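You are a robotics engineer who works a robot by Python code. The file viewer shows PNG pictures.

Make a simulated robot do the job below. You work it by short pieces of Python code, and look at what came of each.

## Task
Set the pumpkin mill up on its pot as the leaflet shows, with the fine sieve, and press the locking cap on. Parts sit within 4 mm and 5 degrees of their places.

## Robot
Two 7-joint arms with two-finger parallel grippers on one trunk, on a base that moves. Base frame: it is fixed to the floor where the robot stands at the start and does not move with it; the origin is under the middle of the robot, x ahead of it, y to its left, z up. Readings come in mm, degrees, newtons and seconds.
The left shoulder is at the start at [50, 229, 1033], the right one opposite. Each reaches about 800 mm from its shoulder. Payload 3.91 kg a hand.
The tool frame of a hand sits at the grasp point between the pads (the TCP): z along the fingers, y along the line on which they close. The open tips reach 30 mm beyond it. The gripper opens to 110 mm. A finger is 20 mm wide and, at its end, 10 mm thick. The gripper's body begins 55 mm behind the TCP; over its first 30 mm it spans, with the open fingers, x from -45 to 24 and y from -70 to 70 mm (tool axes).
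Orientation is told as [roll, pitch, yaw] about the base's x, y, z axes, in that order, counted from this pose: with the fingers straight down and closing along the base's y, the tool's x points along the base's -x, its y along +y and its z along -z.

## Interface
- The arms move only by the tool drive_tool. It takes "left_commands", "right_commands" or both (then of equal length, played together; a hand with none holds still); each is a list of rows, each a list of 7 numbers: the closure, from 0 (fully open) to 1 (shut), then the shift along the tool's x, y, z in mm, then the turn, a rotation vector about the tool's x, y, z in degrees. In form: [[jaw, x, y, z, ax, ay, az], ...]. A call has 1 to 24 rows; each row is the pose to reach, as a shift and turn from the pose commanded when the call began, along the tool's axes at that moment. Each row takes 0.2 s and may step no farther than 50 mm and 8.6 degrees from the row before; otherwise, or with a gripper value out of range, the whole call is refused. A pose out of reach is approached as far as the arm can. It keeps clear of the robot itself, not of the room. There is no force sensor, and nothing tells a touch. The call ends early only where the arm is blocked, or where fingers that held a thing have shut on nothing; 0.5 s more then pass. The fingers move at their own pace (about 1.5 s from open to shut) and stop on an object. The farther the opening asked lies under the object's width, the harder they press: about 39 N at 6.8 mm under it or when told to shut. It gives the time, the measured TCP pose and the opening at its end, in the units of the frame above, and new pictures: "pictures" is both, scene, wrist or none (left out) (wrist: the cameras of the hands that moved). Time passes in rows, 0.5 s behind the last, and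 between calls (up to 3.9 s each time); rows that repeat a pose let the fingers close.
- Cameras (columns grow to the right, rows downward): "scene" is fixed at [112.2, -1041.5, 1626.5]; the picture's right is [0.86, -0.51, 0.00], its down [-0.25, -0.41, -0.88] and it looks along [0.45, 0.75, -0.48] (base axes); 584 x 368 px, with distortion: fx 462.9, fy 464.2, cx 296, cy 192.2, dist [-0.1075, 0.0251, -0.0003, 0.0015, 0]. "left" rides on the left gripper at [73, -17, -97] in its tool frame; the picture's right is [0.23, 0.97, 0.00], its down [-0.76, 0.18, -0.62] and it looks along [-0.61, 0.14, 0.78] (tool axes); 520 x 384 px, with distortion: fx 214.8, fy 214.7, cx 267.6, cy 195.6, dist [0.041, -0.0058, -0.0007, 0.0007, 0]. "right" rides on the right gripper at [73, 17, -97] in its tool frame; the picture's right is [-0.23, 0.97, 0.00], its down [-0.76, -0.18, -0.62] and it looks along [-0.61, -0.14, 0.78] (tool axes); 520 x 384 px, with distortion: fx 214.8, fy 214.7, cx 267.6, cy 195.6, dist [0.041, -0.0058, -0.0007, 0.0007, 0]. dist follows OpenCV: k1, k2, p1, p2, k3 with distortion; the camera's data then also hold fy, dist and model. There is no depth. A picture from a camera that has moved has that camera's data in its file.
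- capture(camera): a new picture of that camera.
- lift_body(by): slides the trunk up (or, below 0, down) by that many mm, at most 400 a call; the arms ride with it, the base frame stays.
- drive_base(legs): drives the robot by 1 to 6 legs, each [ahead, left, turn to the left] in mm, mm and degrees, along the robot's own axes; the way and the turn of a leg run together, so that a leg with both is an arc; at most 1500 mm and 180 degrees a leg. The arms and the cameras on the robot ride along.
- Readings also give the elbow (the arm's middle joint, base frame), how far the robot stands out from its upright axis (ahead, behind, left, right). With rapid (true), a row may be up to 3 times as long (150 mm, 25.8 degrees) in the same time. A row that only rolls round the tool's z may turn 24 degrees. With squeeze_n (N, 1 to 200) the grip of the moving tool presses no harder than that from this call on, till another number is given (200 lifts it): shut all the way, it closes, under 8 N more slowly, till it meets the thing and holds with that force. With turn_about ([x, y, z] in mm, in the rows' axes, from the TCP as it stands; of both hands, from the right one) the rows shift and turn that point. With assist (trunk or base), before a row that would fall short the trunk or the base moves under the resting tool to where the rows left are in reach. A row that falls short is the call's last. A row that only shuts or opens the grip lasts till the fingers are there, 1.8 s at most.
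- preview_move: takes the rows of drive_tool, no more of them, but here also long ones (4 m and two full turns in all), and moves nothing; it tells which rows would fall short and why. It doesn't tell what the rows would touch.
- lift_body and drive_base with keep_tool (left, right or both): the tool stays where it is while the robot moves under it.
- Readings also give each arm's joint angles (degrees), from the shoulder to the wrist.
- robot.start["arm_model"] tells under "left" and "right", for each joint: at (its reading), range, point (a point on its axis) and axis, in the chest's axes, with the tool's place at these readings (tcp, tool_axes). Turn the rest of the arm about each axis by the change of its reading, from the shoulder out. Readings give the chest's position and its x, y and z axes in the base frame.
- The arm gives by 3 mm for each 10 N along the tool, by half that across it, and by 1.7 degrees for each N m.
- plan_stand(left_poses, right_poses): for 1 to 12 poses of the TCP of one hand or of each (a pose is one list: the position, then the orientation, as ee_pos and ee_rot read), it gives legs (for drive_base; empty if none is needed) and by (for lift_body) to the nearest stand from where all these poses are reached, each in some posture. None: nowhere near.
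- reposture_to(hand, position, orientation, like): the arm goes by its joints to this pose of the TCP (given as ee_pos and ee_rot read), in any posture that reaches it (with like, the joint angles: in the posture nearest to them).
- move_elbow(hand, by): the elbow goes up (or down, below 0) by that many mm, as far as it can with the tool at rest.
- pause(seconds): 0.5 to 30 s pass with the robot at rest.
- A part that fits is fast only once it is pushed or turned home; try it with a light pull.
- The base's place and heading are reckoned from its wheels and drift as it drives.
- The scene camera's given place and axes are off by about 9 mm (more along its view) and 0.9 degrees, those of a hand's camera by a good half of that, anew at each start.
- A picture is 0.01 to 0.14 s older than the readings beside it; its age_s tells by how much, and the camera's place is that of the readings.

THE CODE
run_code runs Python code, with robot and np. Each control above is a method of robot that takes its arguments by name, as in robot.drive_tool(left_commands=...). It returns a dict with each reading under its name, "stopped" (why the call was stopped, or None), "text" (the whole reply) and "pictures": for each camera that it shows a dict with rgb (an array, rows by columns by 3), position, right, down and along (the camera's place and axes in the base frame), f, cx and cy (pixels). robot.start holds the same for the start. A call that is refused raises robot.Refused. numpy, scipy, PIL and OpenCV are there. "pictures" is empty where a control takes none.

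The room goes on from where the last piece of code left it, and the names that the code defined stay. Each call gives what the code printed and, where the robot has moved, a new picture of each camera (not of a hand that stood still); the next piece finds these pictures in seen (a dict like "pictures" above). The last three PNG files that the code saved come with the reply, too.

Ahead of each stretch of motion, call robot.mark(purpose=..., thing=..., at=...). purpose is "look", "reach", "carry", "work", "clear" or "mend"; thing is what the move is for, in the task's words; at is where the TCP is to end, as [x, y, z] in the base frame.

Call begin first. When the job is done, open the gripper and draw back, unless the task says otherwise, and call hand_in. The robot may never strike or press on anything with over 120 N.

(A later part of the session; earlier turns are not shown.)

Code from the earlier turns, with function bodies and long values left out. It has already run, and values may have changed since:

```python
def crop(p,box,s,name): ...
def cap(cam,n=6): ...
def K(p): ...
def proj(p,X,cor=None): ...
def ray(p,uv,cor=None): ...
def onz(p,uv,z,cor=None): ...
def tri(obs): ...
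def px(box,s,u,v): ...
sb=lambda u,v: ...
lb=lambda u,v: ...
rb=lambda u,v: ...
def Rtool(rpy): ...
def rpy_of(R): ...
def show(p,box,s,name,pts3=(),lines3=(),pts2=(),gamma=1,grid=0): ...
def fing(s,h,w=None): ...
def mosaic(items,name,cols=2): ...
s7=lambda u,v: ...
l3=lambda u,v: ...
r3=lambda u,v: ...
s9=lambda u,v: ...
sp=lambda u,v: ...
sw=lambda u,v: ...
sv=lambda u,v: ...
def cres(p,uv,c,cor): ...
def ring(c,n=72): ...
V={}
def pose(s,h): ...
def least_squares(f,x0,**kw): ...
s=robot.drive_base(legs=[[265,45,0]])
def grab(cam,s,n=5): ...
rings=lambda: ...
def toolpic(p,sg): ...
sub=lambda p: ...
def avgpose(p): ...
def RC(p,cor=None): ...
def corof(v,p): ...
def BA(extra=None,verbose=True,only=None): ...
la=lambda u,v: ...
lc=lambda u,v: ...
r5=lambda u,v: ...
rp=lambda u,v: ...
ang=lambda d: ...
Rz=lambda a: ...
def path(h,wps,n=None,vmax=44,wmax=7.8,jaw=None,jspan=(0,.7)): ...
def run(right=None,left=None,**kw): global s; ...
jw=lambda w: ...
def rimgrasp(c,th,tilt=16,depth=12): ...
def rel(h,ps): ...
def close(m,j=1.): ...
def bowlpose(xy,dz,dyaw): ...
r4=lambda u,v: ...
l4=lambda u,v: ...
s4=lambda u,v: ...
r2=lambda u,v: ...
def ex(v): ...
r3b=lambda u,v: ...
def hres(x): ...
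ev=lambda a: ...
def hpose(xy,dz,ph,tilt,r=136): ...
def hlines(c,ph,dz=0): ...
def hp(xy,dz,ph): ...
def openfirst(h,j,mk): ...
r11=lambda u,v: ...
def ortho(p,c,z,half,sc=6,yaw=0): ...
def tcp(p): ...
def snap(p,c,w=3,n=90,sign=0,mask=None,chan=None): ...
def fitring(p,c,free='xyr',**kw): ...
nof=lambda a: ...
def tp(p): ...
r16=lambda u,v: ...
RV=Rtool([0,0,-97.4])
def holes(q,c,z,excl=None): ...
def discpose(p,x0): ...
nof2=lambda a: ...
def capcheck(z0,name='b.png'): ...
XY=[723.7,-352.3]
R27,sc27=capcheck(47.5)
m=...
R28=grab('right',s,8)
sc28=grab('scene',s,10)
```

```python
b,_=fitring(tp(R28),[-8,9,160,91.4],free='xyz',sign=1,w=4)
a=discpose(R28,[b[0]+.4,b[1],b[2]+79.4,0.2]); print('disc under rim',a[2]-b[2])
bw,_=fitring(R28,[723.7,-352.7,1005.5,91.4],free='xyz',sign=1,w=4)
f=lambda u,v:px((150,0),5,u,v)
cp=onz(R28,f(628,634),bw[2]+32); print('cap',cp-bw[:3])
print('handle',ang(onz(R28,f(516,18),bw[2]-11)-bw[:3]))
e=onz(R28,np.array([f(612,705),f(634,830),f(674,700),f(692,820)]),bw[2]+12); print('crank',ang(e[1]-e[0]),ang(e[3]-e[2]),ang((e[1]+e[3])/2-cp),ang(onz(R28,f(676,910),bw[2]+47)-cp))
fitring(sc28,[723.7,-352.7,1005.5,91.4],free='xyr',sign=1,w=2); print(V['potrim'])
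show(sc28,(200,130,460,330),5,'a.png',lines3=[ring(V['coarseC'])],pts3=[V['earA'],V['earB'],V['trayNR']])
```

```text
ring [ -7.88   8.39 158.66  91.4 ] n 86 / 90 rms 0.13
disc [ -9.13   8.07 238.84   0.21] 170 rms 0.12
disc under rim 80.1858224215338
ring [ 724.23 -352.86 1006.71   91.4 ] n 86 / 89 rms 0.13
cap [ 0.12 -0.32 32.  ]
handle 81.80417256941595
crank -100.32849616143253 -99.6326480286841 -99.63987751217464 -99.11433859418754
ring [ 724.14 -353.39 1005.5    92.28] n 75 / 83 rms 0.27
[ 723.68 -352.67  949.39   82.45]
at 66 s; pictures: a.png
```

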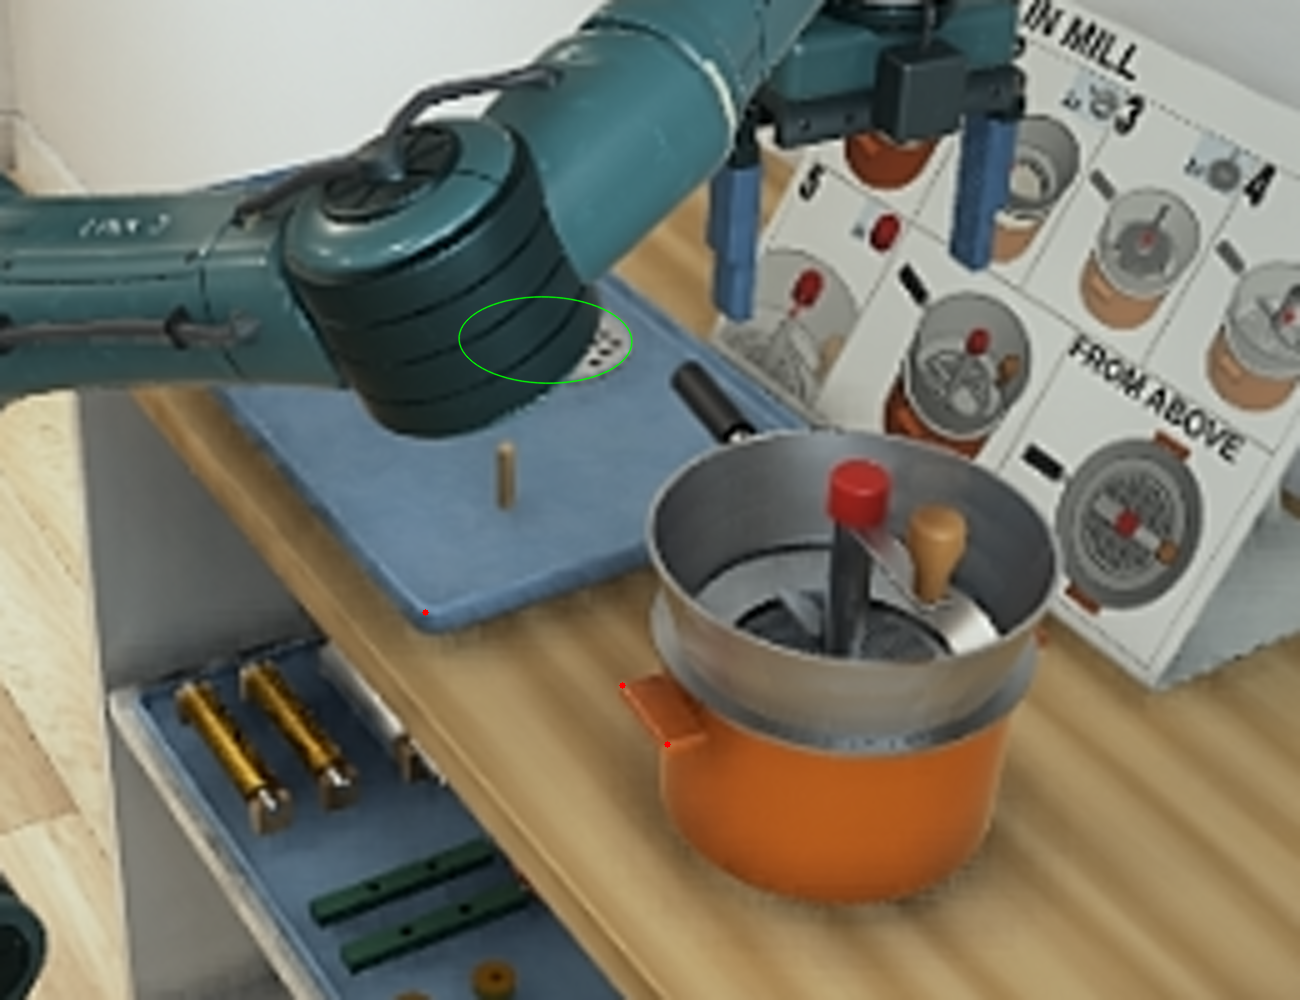

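Request:
hand_in()

```text
Handed in.
```

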